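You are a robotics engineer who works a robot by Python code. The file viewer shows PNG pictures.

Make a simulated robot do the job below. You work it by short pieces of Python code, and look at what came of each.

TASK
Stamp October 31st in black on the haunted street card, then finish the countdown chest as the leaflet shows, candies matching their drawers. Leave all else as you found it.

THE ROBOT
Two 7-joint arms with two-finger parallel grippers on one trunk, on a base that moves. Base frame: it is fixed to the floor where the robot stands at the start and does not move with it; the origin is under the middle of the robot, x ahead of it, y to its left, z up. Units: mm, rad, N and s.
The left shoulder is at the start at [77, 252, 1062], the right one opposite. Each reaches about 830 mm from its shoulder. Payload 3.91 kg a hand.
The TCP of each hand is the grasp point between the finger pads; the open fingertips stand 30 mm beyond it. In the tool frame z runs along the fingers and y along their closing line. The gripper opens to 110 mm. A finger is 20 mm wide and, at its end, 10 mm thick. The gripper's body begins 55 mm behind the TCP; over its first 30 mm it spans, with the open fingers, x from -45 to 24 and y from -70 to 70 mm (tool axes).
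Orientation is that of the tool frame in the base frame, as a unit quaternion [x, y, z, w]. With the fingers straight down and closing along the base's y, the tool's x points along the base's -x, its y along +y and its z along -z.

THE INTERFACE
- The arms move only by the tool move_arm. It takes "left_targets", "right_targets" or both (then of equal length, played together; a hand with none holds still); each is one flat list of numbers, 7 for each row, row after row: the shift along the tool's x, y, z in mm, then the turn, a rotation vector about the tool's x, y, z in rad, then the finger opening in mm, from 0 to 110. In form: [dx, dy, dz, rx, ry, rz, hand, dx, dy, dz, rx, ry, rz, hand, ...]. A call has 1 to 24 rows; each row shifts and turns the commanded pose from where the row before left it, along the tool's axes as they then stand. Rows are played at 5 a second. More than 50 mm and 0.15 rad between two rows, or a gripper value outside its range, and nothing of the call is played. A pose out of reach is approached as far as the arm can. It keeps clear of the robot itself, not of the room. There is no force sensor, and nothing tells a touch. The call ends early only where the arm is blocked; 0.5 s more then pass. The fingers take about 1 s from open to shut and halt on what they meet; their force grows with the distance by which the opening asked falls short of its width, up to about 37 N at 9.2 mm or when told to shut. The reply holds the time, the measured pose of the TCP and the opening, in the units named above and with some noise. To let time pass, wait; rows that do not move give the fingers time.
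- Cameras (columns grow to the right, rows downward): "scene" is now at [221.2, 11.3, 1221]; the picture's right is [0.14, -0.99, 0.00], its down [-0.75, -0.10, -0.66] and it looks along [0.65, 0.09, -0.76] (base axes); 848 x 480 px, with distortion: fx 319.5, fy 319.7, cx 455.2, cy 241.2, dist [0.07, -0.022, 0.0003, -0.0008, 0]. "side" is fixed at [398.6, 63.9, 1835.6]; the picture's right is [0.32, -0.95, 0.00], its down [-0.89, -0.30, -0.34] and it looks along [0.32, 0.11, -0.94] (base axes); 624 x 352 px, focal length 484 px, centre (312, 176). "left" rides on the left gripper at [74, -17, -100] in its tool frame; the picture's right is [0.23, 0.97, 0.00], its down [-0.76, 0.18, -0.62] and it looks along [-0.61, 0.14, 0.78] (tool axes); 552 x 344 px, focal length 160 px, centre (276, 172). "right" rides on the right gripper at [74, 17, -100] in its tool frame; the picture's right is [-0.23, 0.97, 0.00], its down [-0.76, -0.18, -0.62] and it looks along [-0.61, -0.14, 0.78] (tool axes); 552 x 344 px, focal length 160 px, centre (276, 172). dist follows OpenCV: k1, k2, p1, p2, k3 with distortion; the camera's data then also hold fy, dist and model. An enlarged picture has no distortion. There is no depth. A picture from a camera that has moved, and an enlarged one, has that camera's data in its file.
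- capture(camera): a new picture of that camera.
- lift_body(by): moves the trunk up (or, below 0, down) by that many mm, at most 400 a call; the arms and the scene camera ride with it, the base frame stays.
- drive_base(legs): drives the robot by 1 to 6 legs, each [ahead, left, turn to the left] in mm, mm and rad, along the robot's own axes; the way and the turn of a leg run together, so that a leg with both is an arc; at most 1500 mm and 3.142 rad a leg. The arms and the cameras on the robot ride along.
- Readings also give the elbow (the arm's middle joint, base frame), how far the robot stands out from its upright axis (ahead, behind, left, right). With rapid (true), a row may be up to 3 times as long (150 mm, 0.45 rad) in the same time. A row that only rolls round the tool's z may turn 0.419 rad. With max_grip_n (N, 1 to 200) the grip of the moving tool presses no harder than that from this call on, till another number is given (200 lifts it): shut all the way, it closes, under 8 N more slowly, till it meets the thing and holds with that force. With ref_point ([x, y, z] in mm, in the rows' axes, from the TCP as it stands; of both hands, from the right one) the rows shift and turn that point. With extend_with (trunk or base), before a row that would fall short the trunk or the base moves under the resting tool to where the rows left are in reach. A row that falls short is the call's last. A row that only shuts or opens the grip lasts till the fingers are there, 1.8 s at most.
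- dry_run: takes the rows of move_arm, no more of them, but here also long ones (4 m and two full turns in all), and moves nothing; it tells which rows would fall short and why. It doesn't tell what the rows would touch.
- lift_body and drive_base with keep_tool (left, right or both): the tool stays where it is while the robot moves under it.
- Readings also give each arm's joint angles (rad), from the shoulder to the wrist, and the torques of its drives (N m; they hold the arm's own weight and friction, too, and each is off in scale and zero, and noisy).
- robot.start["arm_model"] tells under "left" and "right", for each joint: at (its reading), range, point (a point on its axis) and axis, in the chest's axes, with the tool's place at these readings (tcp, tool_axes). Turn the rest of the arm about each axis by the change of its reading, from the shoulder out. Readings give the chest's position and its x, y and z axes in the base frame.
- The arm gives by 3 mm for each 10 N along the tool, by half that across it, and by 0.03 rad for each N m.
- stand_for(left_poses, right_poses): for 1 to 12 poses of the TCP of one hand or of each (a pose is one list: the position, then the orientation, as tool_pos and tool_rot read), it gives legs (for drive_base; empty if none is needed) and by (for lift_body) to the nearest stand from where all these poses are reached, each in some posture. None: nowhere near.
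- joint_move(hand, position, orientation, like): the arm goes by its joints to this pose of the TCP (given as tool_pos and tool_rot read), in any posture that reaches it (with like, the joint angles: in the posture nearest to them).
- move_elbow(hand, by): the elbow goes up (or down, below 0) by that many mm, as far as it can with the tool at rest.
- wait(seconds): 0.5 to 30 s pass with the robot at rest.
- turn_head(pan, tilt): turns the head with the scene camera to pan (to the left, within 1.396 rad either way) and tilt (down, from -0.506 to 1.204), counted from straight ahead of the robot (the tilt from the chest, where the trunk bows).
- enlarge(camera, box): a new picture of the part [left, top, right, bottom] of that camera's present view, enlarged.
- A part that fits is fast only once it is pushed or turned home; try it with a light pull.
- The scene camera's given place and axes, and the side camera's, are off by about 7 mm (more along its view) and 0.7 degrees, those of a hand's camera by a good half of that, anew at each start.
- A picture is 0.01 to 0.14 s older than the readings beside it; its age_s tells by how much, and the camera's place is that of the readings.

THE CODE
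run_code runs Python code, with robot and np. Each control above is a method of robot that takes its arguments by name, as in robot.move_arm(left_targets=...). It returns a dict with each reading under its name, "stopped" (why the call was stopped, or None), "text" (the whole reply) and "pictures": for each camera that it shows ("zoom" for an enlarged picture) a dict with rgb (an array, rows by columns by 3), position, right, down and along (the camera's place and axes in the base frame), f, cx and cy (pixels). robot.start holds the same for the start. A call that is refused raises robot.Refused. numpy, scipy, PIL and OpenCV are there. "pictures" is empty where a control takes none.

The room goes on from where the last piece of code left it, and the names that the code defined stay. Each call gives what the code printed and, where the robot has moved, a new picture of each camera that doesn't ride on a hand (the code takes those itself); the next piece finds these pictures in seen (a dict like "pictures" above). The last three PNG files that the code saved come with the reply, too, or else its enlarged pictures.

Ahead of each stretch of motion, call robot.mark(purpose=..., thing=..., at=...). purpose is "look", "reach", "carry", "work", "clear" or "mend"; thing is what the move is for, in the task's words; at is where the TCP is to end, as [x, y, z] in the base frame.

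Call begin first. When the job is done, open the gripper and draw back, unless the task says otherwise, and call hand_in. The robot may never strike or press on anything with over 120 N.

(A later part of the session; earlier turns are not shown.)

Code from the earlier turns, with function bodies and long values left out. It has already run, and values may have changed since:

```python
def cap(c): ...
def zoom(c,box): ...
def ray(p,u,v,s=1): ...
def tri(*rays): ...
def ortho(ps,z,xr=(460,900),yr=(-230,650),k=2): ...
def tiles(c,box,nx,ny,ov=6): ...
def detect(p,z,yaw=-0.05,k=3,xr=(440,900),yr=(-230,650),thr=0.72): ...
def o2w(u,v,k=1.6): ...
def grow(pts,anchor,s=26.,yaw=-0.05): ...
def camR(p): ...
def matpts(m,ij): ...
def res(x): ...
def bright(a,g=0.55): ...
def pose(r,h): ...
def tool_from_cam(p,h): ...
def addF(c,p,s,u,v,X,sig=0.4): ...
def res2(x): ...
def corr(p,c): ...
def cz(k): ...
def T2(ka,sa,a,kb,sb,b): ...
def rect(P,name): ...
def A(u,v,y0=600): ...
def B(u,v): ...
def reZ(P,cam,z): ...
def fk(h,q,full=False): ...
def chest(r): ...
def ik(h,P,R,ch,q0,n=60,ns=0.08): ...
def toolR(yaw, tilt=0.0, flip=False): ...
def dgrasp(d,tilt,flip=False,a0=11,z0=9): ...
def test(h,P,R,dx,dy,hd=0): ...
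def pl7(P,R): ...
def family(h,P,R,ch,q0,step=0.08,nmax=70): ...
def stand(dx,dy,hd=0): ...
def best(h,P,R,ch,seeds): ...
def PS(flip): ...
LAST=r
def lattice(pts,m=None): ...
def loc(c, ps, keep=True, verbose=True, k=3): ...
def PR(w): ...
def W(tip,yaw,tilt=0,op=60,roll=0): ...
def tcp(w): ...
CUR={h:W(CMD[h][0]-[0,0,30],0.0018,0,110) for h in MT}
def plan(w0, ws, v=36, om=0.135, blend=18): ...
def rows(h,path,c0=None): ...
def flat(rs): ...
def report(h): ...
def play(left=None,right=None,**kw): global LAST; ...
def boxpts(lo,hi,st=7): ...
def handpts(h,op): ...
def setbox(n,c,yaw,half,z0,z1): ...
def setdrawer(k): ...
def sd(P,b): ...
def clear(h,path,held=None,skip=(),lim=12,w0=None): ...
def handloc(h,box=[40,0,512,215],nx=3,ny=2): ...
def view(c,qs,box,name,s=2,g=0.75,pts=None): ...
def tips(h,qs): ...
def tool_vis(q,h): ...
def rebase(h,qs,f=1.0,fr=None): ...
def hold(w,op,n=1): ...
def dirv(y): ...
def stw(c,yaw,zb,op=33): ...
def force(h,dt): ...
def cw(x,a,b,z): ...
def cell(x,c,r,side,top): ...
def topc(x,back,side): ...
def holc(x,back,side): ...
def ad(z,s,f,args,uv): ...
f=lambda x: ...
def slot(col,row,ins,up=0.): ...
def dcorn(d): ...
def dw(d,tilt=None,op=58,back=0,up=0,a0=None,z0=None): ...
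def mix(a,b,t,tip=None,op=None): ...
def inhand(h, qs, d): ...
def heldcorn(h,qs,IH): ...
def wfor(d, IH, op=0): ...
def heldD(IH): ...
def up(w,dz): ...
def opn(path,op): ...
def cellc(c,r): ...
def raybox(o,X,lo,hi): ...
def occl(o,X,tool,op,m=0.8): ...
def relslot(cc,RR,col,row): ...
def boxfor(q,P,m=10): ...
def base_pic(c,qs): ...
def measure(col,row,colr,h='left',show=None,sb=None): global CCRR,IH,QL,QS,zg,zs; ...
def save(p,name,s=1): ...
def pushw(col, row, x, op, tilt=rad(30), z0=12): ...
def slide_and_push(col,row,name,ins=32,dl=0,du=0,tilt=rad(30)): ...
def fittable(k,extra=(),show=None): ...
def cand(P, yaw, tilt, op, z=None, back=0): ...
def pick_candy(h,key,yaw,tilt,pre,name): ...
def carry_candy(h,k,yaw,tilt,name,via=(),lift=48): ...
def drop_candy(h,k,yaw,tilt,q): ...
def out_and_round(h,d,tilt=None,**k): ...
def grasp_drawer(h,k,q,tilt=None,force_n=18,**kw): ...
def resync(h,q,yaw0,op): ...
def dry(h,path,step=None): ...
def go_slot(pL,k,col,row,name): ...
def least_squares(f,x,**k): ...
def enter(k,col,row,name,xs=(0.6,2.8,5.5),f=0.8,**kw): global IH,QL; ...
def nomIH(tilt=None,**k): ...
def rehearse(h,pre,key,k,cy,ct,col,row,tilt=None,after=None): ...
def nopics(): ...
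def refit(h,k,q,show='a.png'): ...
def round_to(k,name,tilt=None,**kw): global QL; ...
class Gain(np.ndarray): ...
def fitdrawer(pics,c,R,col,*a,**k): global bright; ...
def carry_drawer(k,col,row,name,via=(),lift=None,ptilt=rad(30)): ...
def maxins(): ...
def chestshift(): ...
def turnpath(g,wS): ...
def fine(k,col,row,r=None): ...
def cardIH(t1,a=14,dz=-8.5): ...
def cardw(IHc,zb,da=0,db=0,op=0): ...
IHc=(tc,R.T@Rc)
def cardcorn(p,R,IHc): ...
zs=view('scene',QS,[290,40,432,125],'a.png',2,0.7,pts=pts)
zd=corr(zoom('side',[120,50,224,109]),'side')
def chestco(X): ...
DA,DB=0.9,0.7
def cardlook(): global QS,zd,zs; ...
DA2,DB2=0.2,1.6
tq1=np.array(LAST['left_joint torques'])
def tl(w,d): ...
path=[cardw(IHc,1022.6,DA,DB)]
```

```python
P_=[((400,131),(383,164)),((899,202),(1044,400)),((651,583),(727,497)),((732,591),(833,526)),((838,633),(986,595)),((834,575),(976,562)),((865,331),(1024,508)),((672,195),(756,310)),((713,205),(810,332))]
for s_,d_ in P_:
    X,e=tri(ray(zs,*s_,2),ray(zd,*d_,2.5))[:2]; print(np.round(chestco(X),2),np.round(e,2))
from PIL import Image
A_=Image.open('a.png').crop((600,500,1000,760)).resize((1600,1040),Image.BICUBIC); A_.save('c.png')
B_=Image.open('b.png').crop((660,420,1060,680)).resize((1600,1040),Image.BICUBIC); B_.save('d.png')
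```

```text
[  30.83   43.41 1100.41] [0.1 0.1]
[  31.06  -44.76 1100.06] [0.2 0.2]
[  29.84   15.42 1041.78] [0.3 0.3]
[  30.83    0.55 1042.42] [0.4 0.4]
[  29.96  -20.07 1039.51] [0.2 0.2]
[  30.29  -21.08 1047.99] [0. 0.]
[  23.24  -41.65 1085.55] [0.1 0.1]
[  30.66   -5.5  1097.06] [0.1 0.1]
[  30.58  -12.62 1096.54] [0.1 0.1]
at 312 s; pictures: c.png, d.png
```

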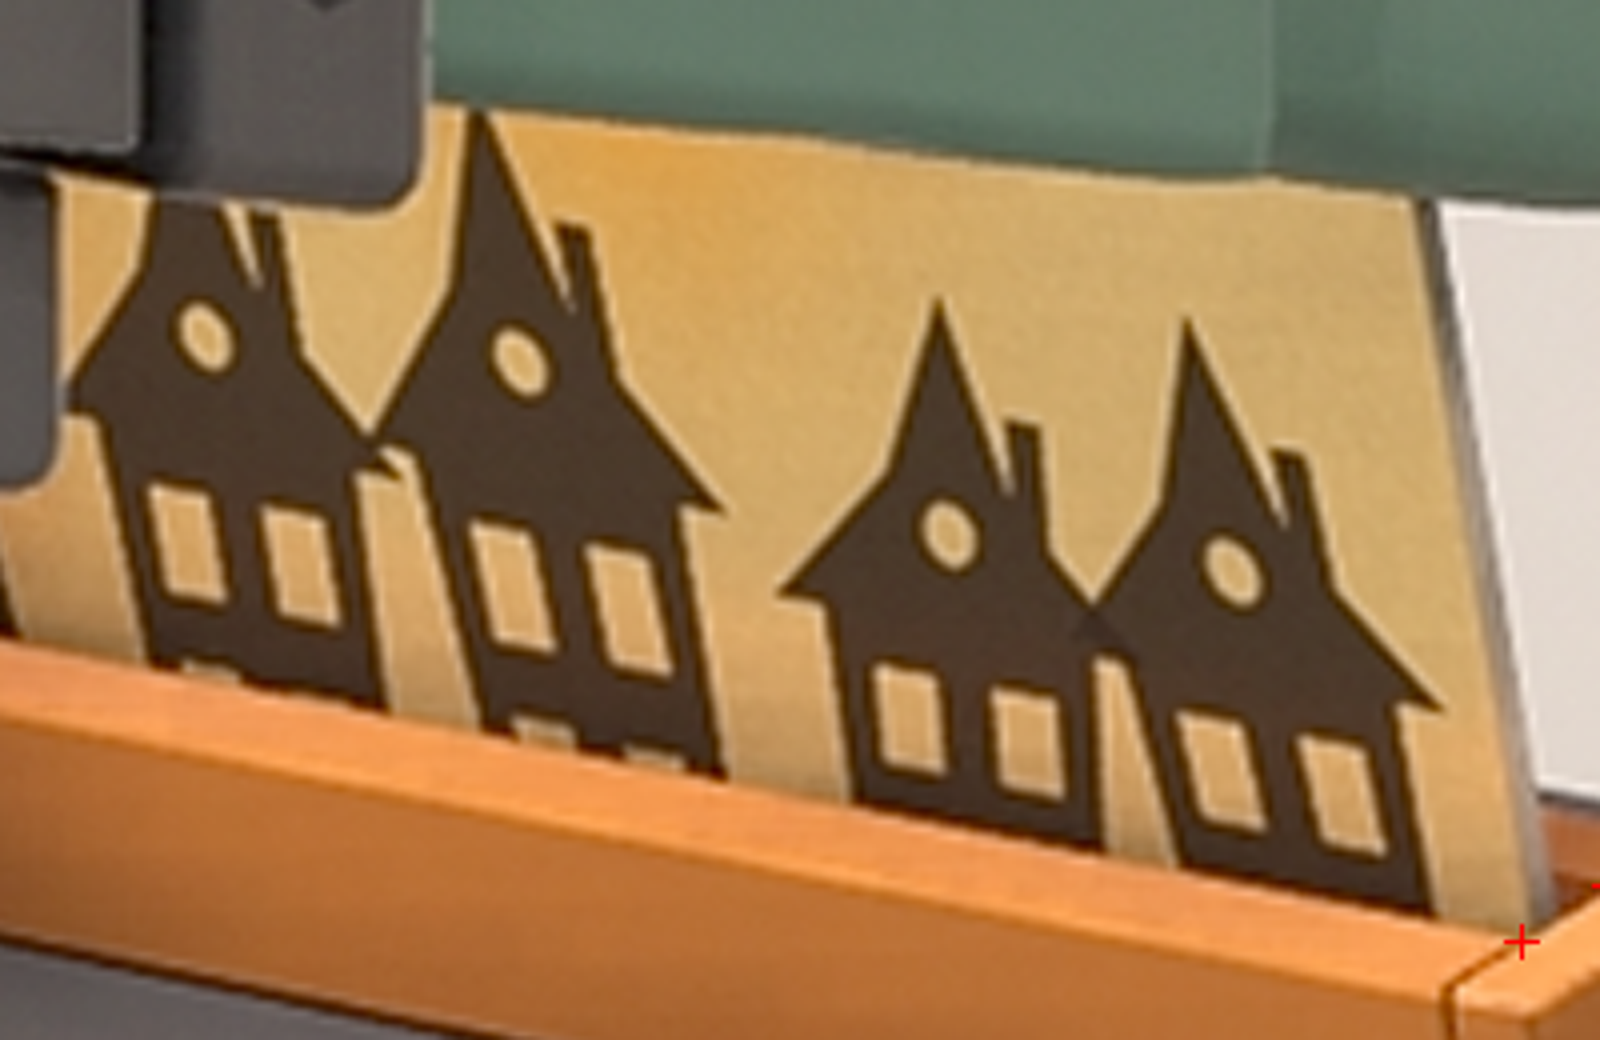

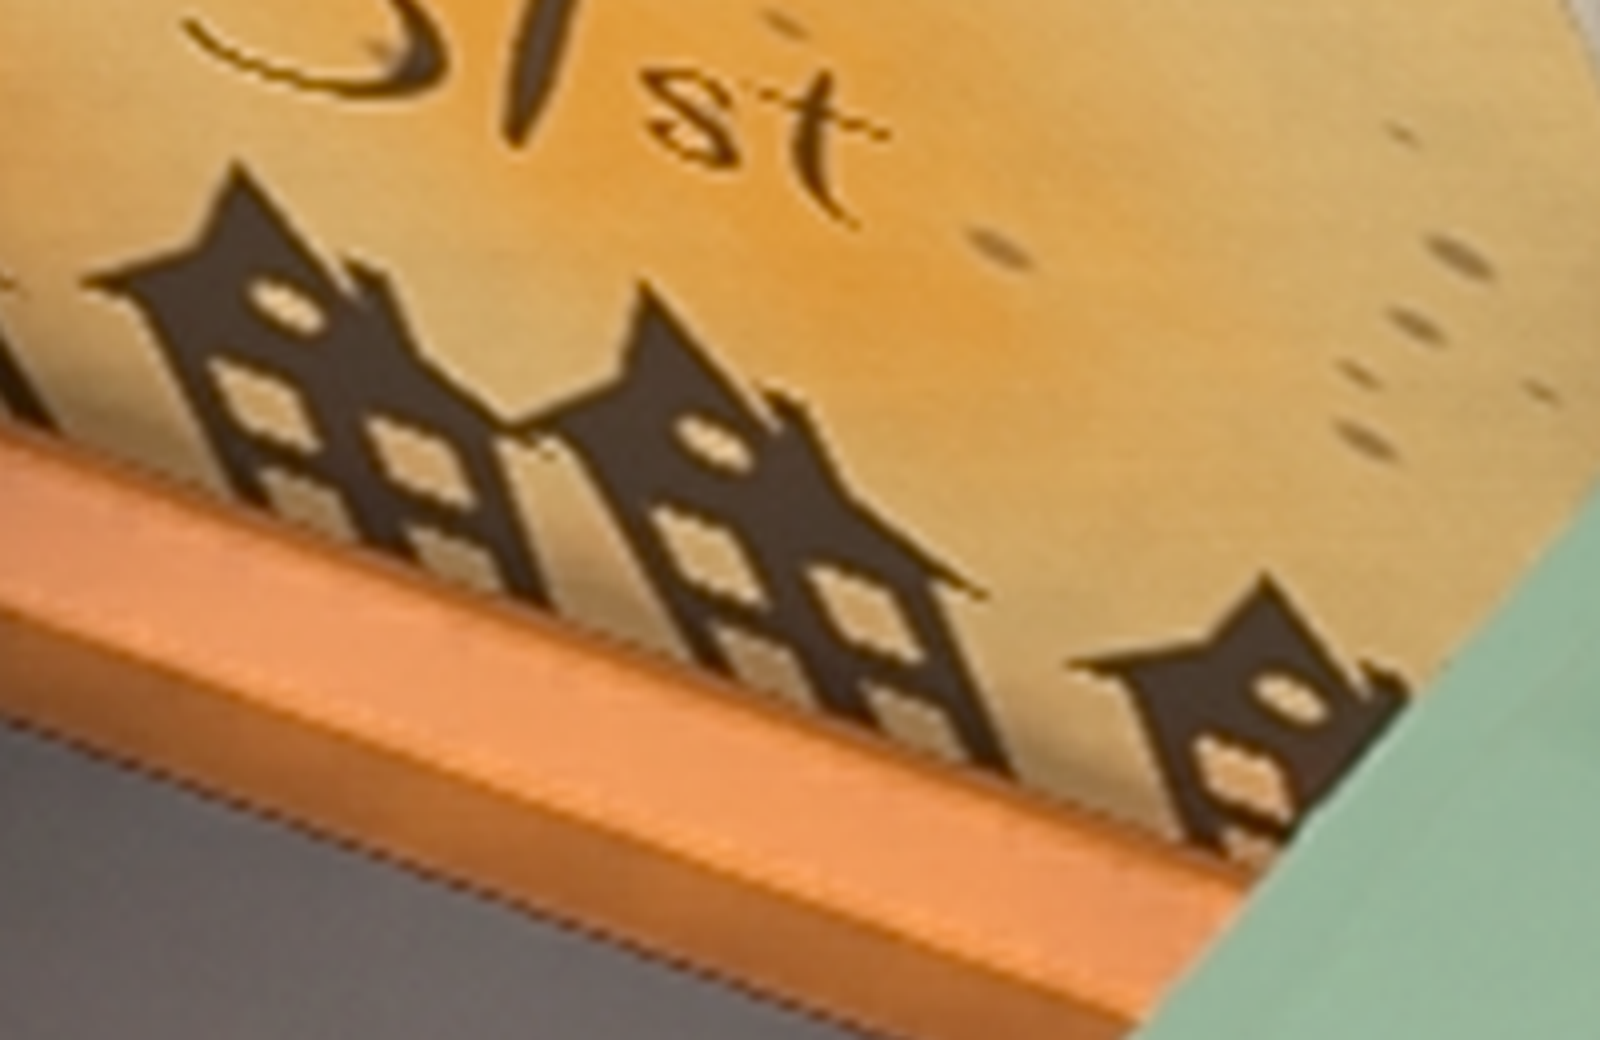

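```python
zs_prev,zd_prev=zs,zd; tq2=np.array(LAST['left_joint torques'])
path=[cardw(IHc,1024.1,DA,DB)]
play(left=path)
print(force('left',np.array(LAST['left_joint torques'])-tq1), force('left',np.array(LAST['left_joint torques'])-tq2))
cardlook()
```

```text
left t 312.4 tcp [ 729.3  457.6 1078.8] err [-1.7 -2.9  0.6] rot err mrad [4. 3. 2.] open 87.0 q [ 2.33  1.31 -1.56  1.94 -2.27  0.77 -2.27] chest z 1074.7 stopped None
(array([ 3.77, -0.07,  2.16]), array([ 0.1 ,  0.57, -0.1 ])) (array([-1.63,  1.04, -1.09]), array([-0.07, -0.15, -0.15]))
loc scene 300 / 300 shift [ 0.39 -0.57 -0.36] rot mrad [-0.2 -0.2  0.1] rms 0.036
at 312 s; pictures: scene, side, a.png, b.png
```

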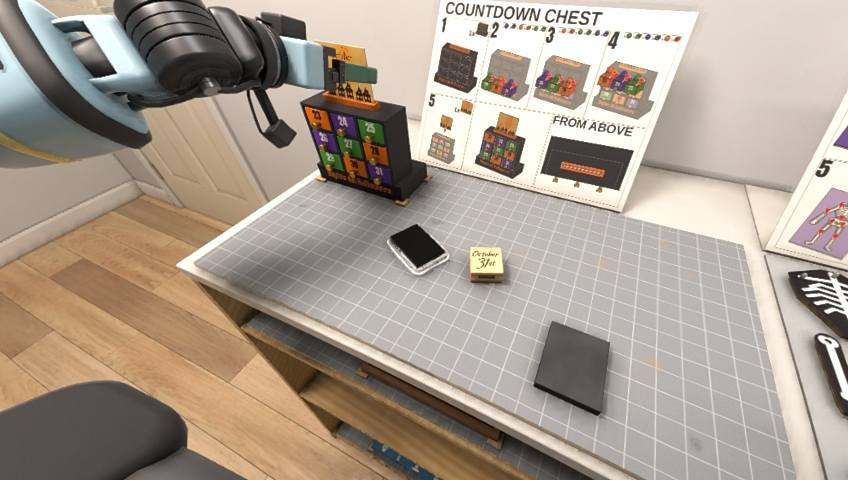

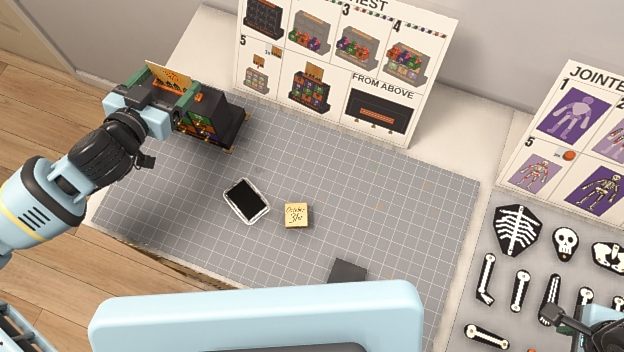

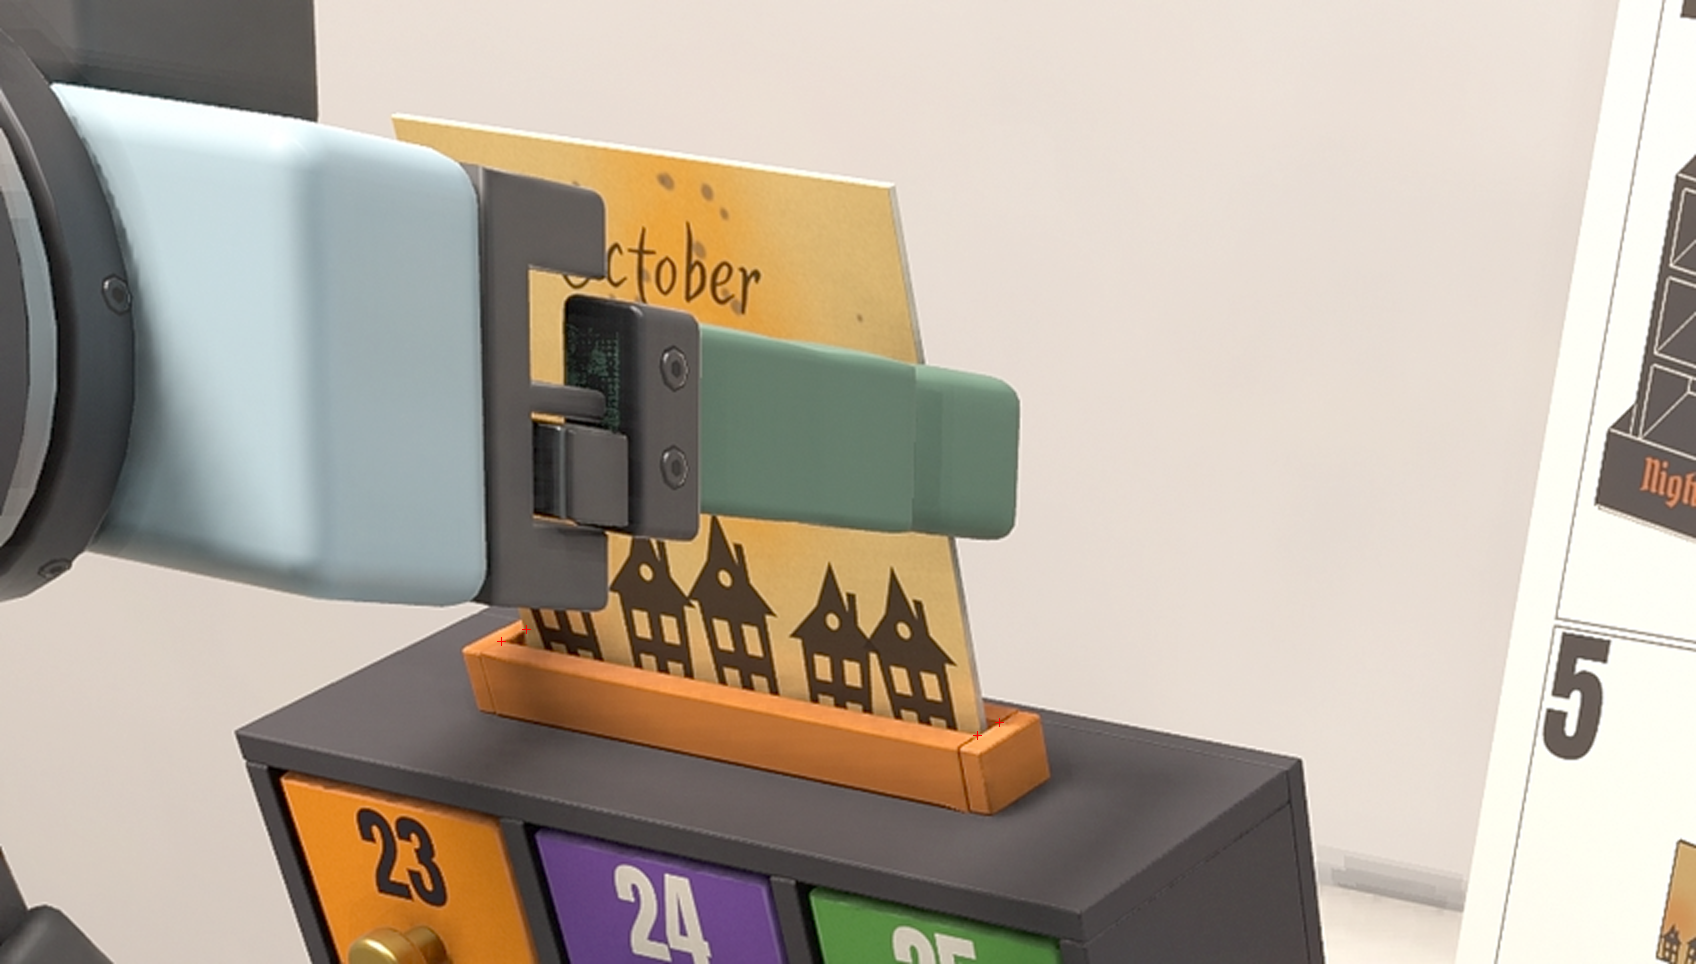

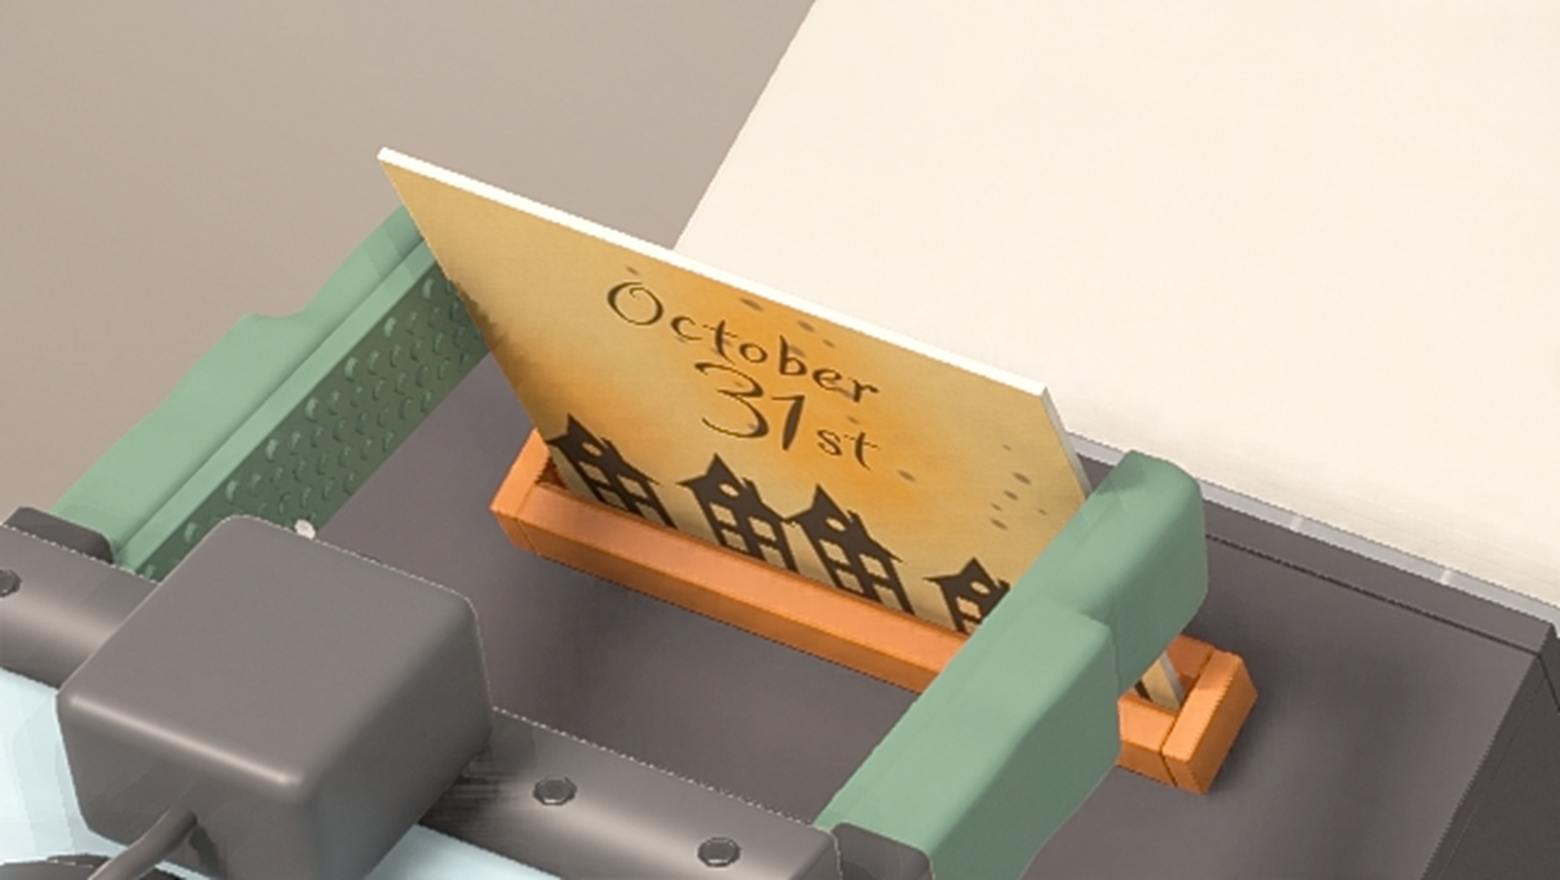

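```python
DA3,DB3=-0.3,1.7
path=[cardw(IHc,1030,0.5,1.2),cardw(IHc,1035,0.0,1.5),cardw(IHc,1032,DA3,DB3),cardw(IHc,1027,DA3,DB3),cardw(IHc,1022.5,DA3,DB3),cardw(IHc,1018.5,DA3,DB3),
      tl(cardw(IHc,1014.5,DA3,DB3),-0.010),tl(cardw(IHc,1011.5,DA3,DB3),-0.018),tl(cardw(IHc,1011.5,DA3,DB3),-0.018),tl(cardw(IHc,1016,DA3,DB3),-0.008),cardw(IHc,1020.3,DA3+0.3,DB3-0.3)]
robot.mark(purpose='work',thing='haunted street card, lifted clear and pressed home in the slot',at=[float(x) for x in tcp(path[-1])[0]])
play(left=path)
print(force('left',np.array(LAST['left_joint torques'])-tq1))
cardlook()
```

```text
left t 314.9 tcp [ 727.9  461.3 1075.6] err [-2.2  0.   1.2] rot err mrad [ 1. -1.  2.] open 87.0 q [ 2.31  1.31 -1.54  1.94 -2.28  0.77 -2.27] chest z 1074.6 stopped None
(array([-0.36,  0.26, -1.38]), array([-0.05, -0.24, -0.06]))
loc scene 299 / 299 shift [ 0.5  -0.58 -0.38] rot mrad [-0.2 -0.1  0.1] rms 0.036
at 315 s; pictures: scene, side, a.png, b.png
```

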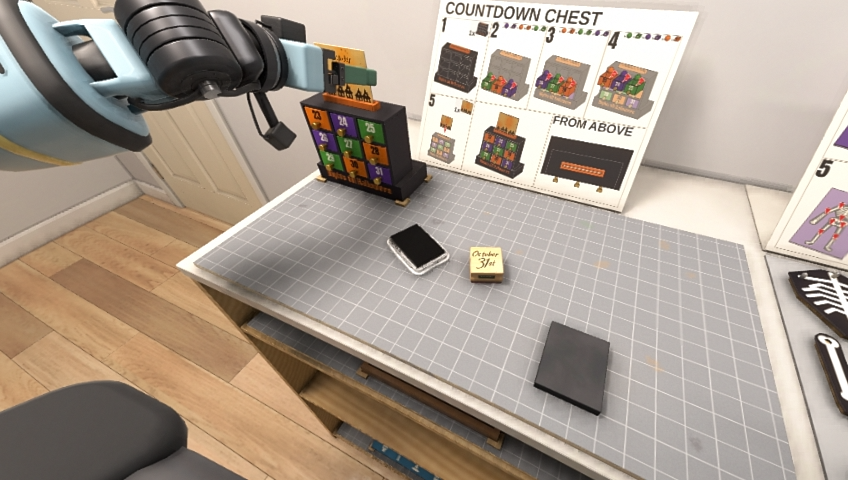

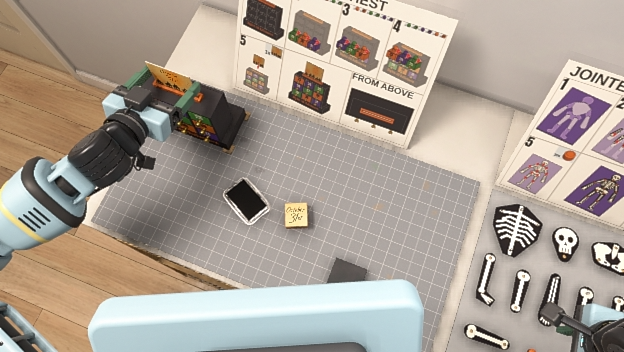

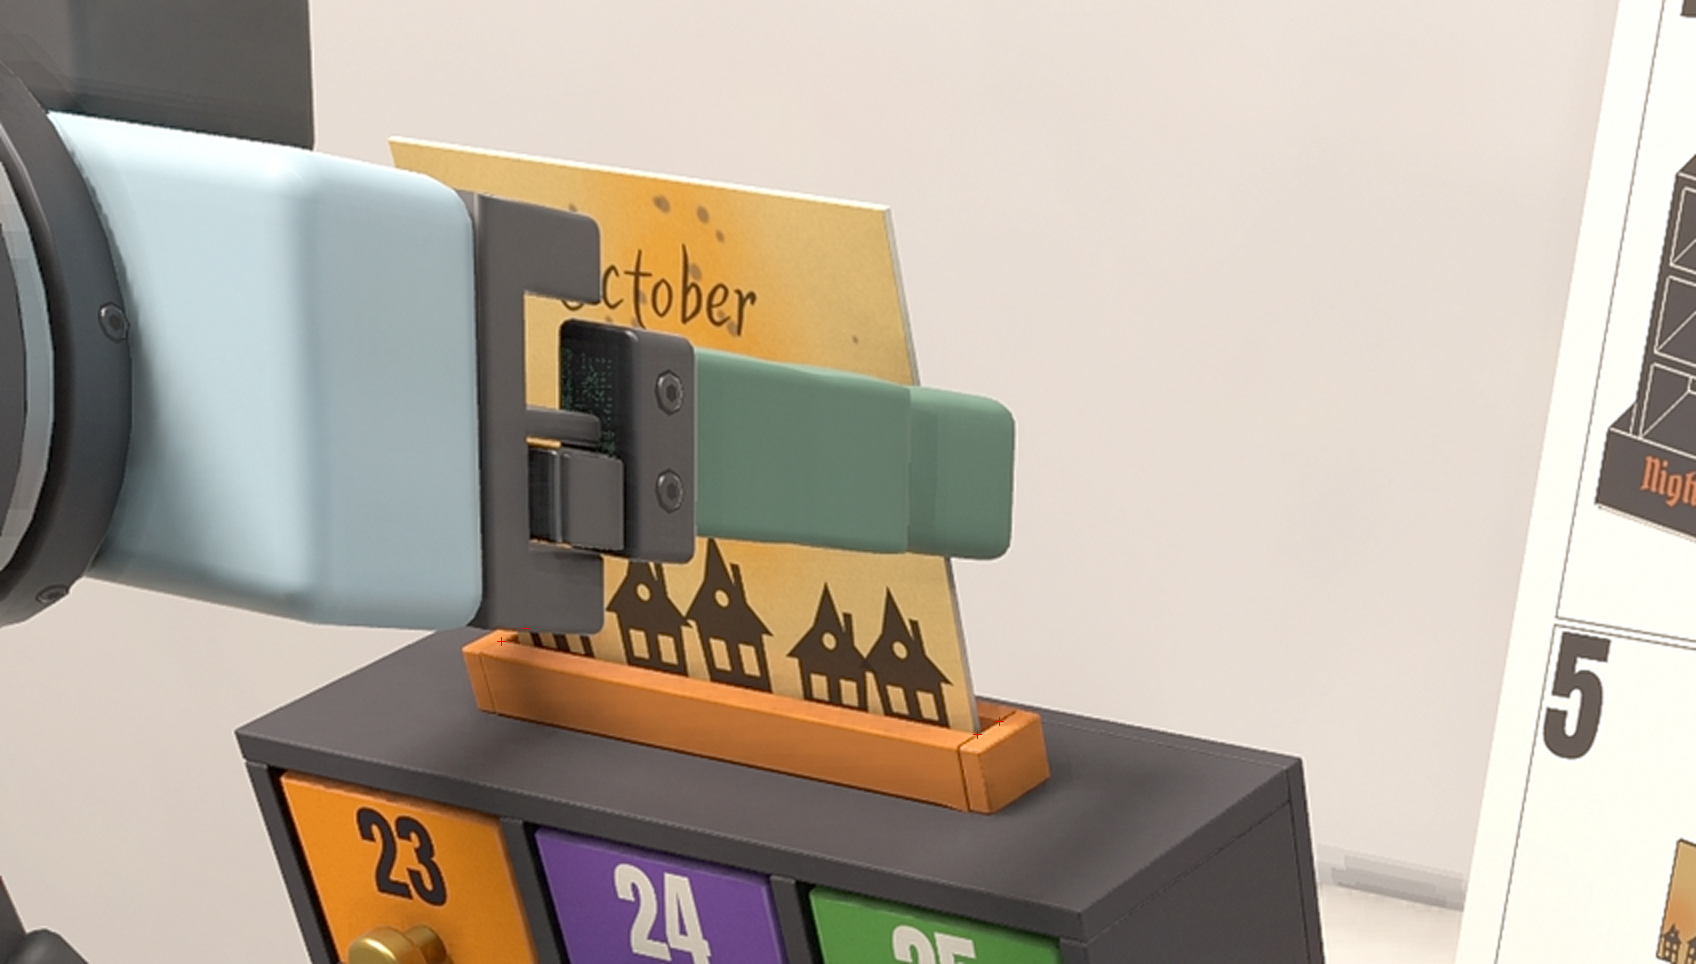

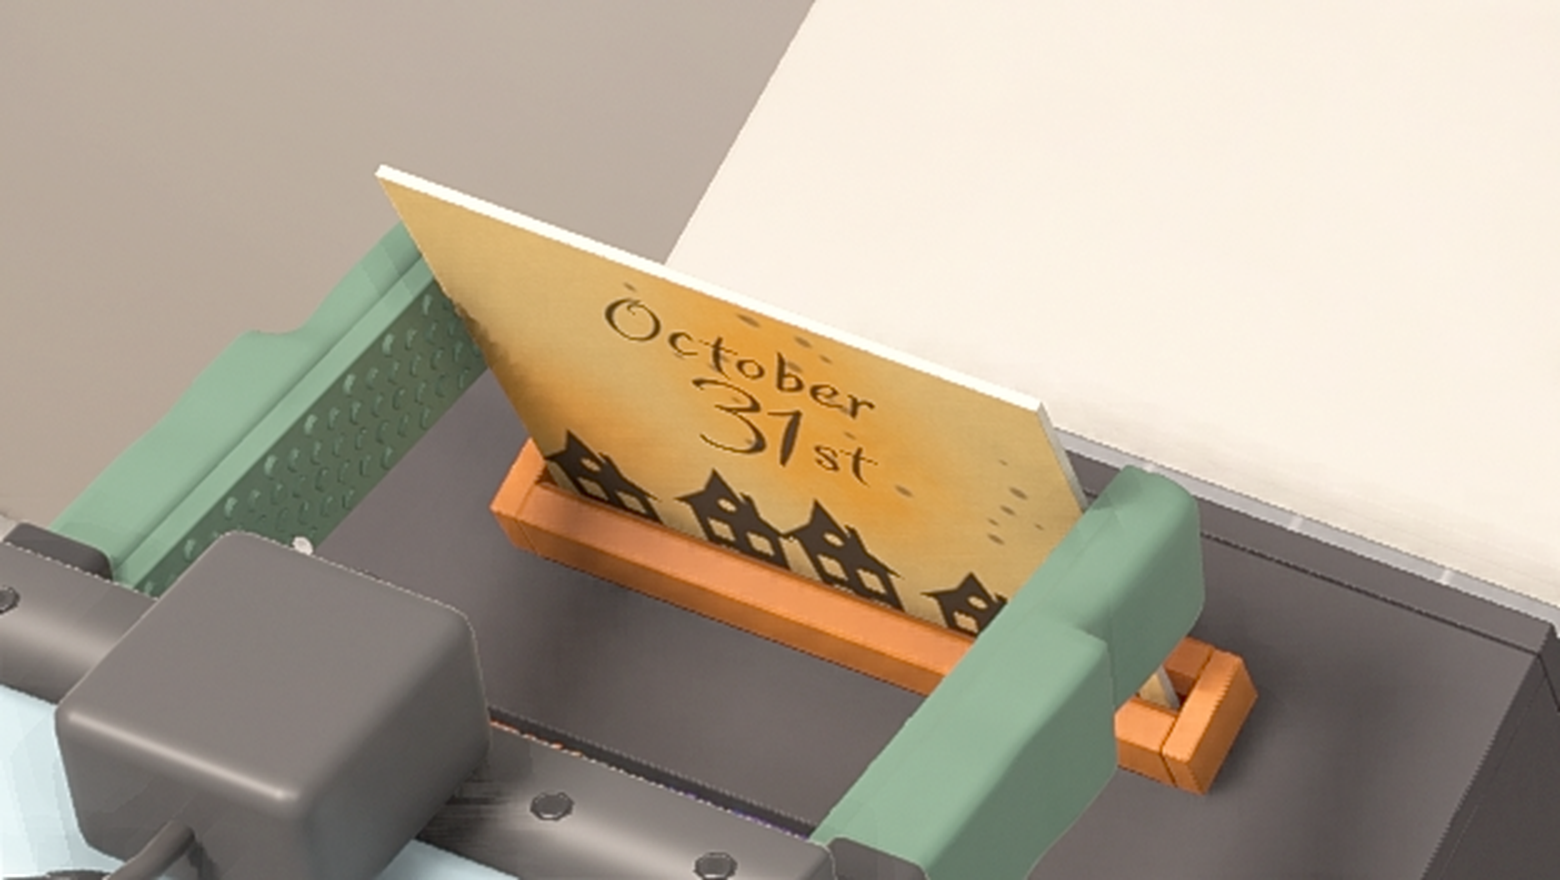

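```python
for s_,d_ in [((388,140),(375,175)),((886,210),(1038,409)),((829,641),(982,604)),((661,204),(749,321))]:
    print(np.round(chestco(tri(ray(zs,*s_,2),ray(zd,*d_,2.5))[0]),2))
robot.mark(purpose='clear',thing='haunted street card',at=[float(x) for x in tcp(CUR['left'])[0]])
play(left=hold(CUR['left'],106,2))
cardlook()
```

```text
[  29.58   44.24 1099.36]
[  30.    -43.99 1099.14]
[  28.96  -19.59 1038.52]
[  29.45   -4.84 1096.05]
left t 315.7 tcp [ 727.9  461.3 1075.6] err [-2.2  0.   1.2] rot err mrad [-1.  4.  1.] open 106.2 q [ 2.31  1.31 -1.54  1.94 -2.28  0.77 -2.27] chest z 1074.7 stopped None
loc scene 299 / 299 shift [ 0.4  -0.53 -0.28] rot mrad [-0.2 -0.2  0.2] rms 0.036
at 316 s; pictures: scene, side, a.png, b.png
```

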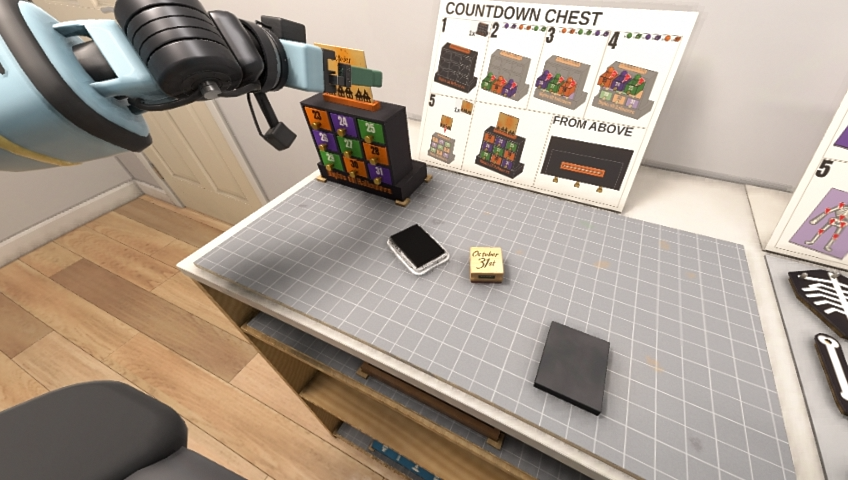

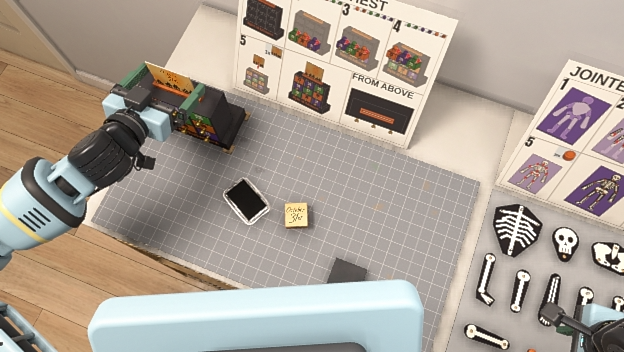

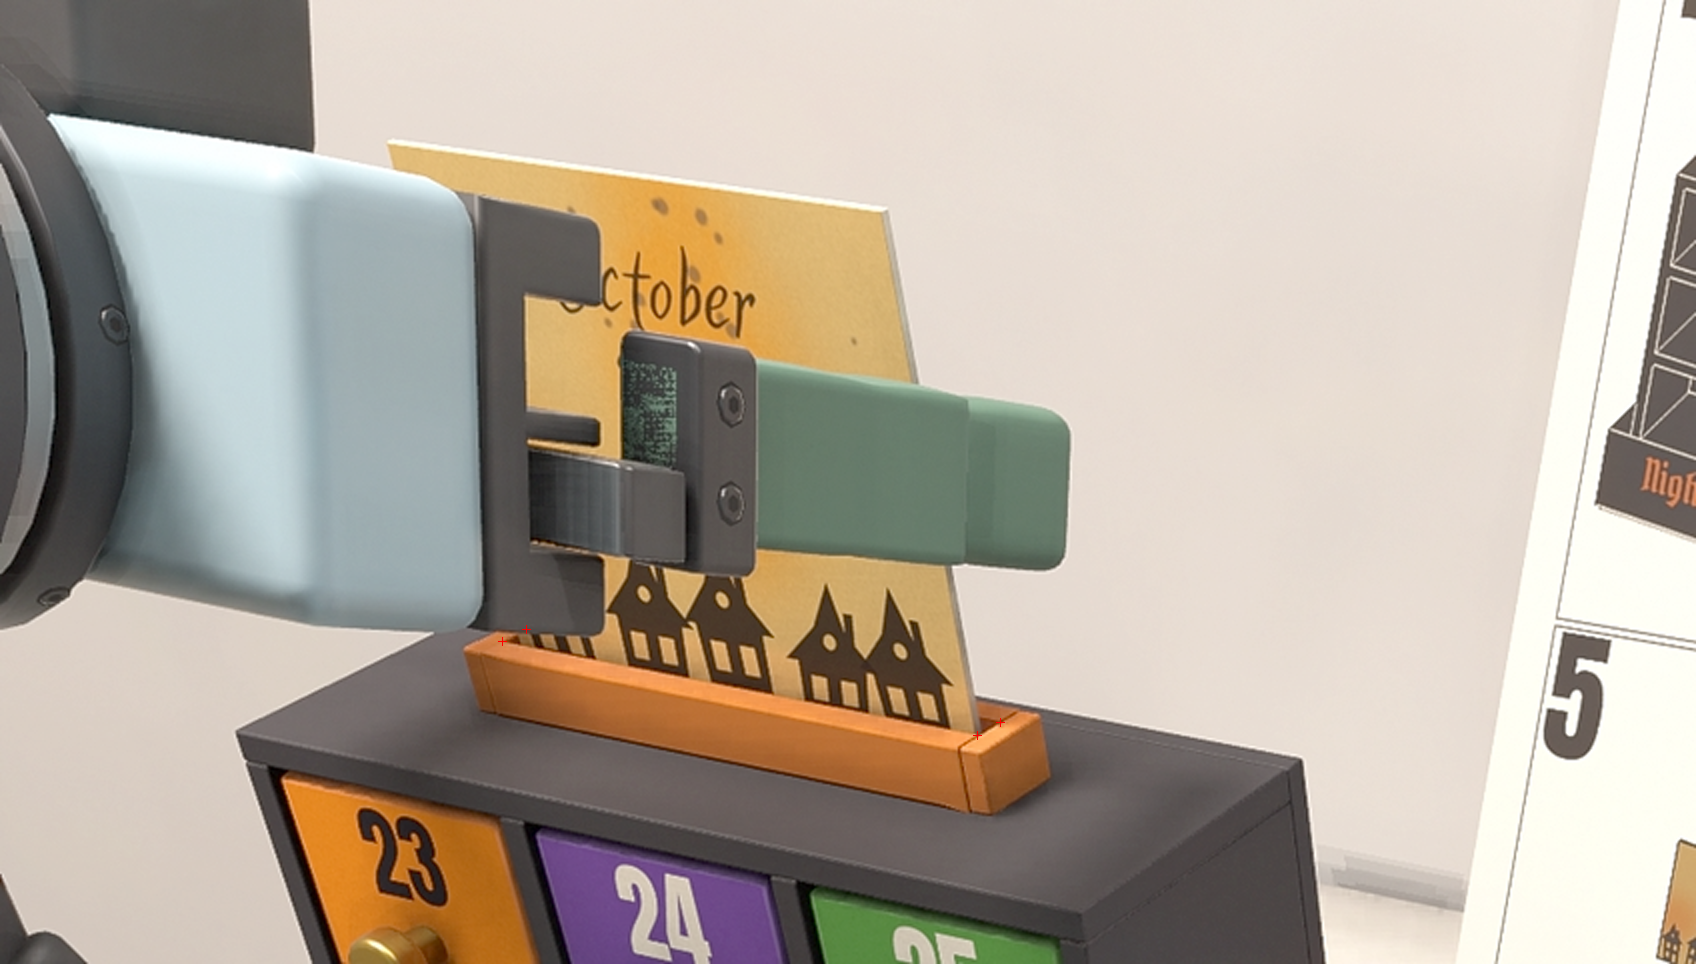

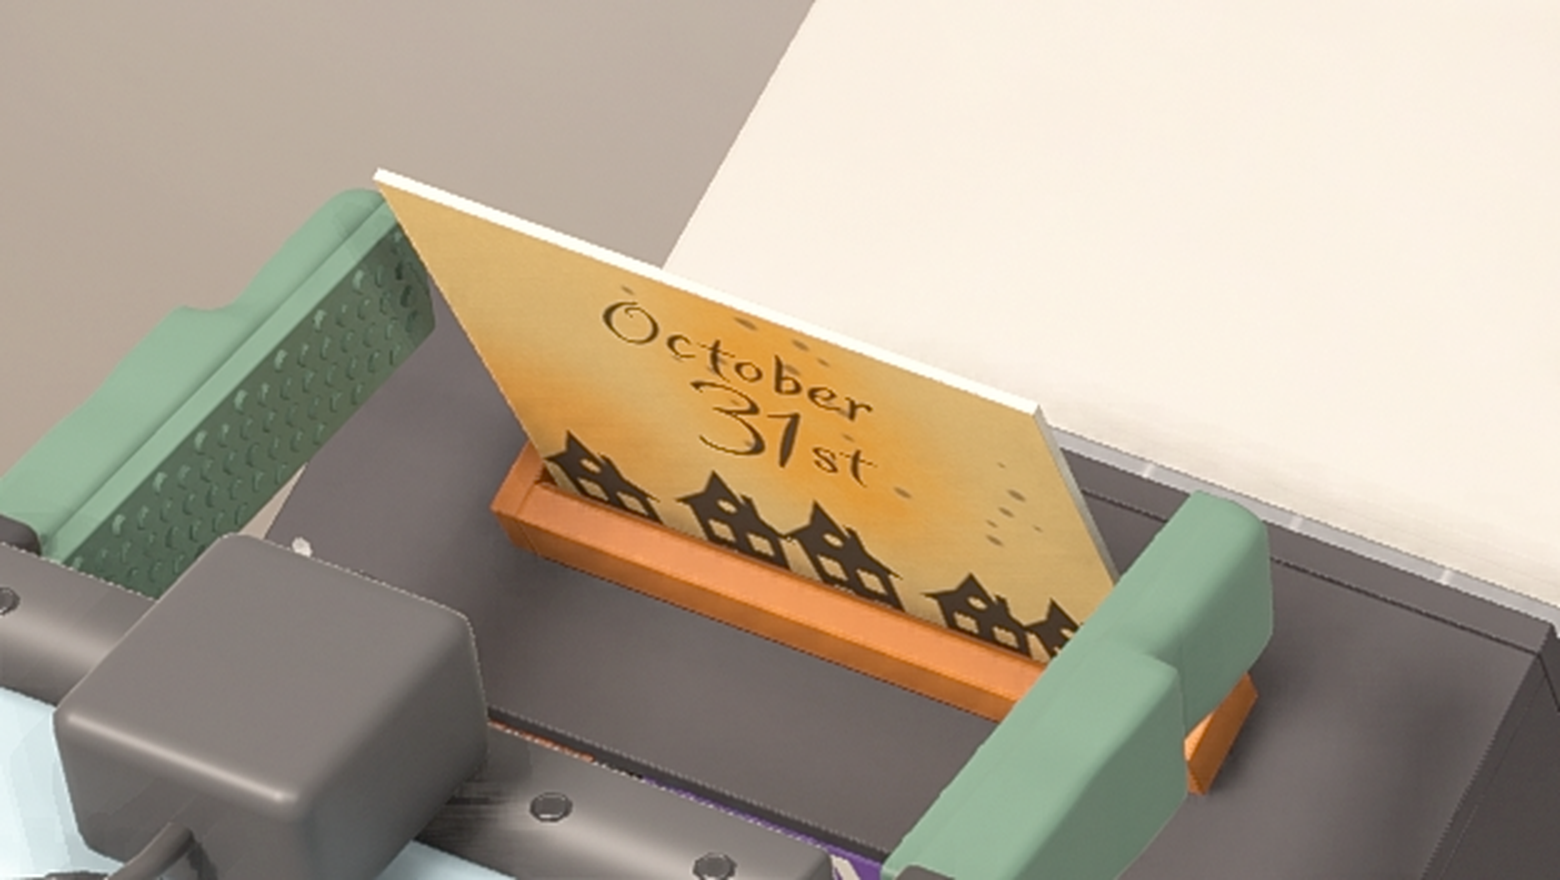

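```python
w0=CUR['left'].copy(); d=np.array([np.cos(w0[3]),np.sin(w0[3]),0])
w1=w0.copy(); w1[:3]+=-40*d+[0,0,8]
w2=w0.copy(); w2[:3]+=-120*d+[0,0,25]
path=plan(w0,[(w1,18),(w2,32)])
dry('left',path)
print(np.round(path[-1],2),len(path))
robot.mark(purpose='clear',thing='haunted street card and countdown chest',at=[float(x) for x in tcp(path[-1])[0]])
play(left=path)
QS=loc('scene',tiles('scene',[300,200,760,420],2,2))
zs=view('scene',QS,[250,30,490,215],'a.png',2,0.7)
zd=corr(zoom('side',[105,45,275,160]),'side'); save(bright(zd['rgb'],0.7),'b.png',2.5)
r=robot.capture(camera='left'); save(np.ascontiguousarray(r['pictures']['left']['rgb'][::-1,::-1]),'c.png',2.5)
```

```text
every row is in reach
[ 638.53  467.99 1089.07   -0.07    1.22   -0.01  106.  ] 5
left t 317.2 tcp [ 609.5  469.7 1101.5] err [-0.9 -0.   2.1] rot err mrad [2. 1. 0.] open 106.2 q [ 2.37  1.62 -1.4   2.29 -2.1   0.91 -2.33] chest z 1070.6 stopped None
loc scene 300 / 300 shift [-0.09 -0.49 -0.39] rot mrad [-0.2 -0.5  0.2] rms 0.037
at 317 s; pictures: scene, side, a.png, b.png, c.png
```

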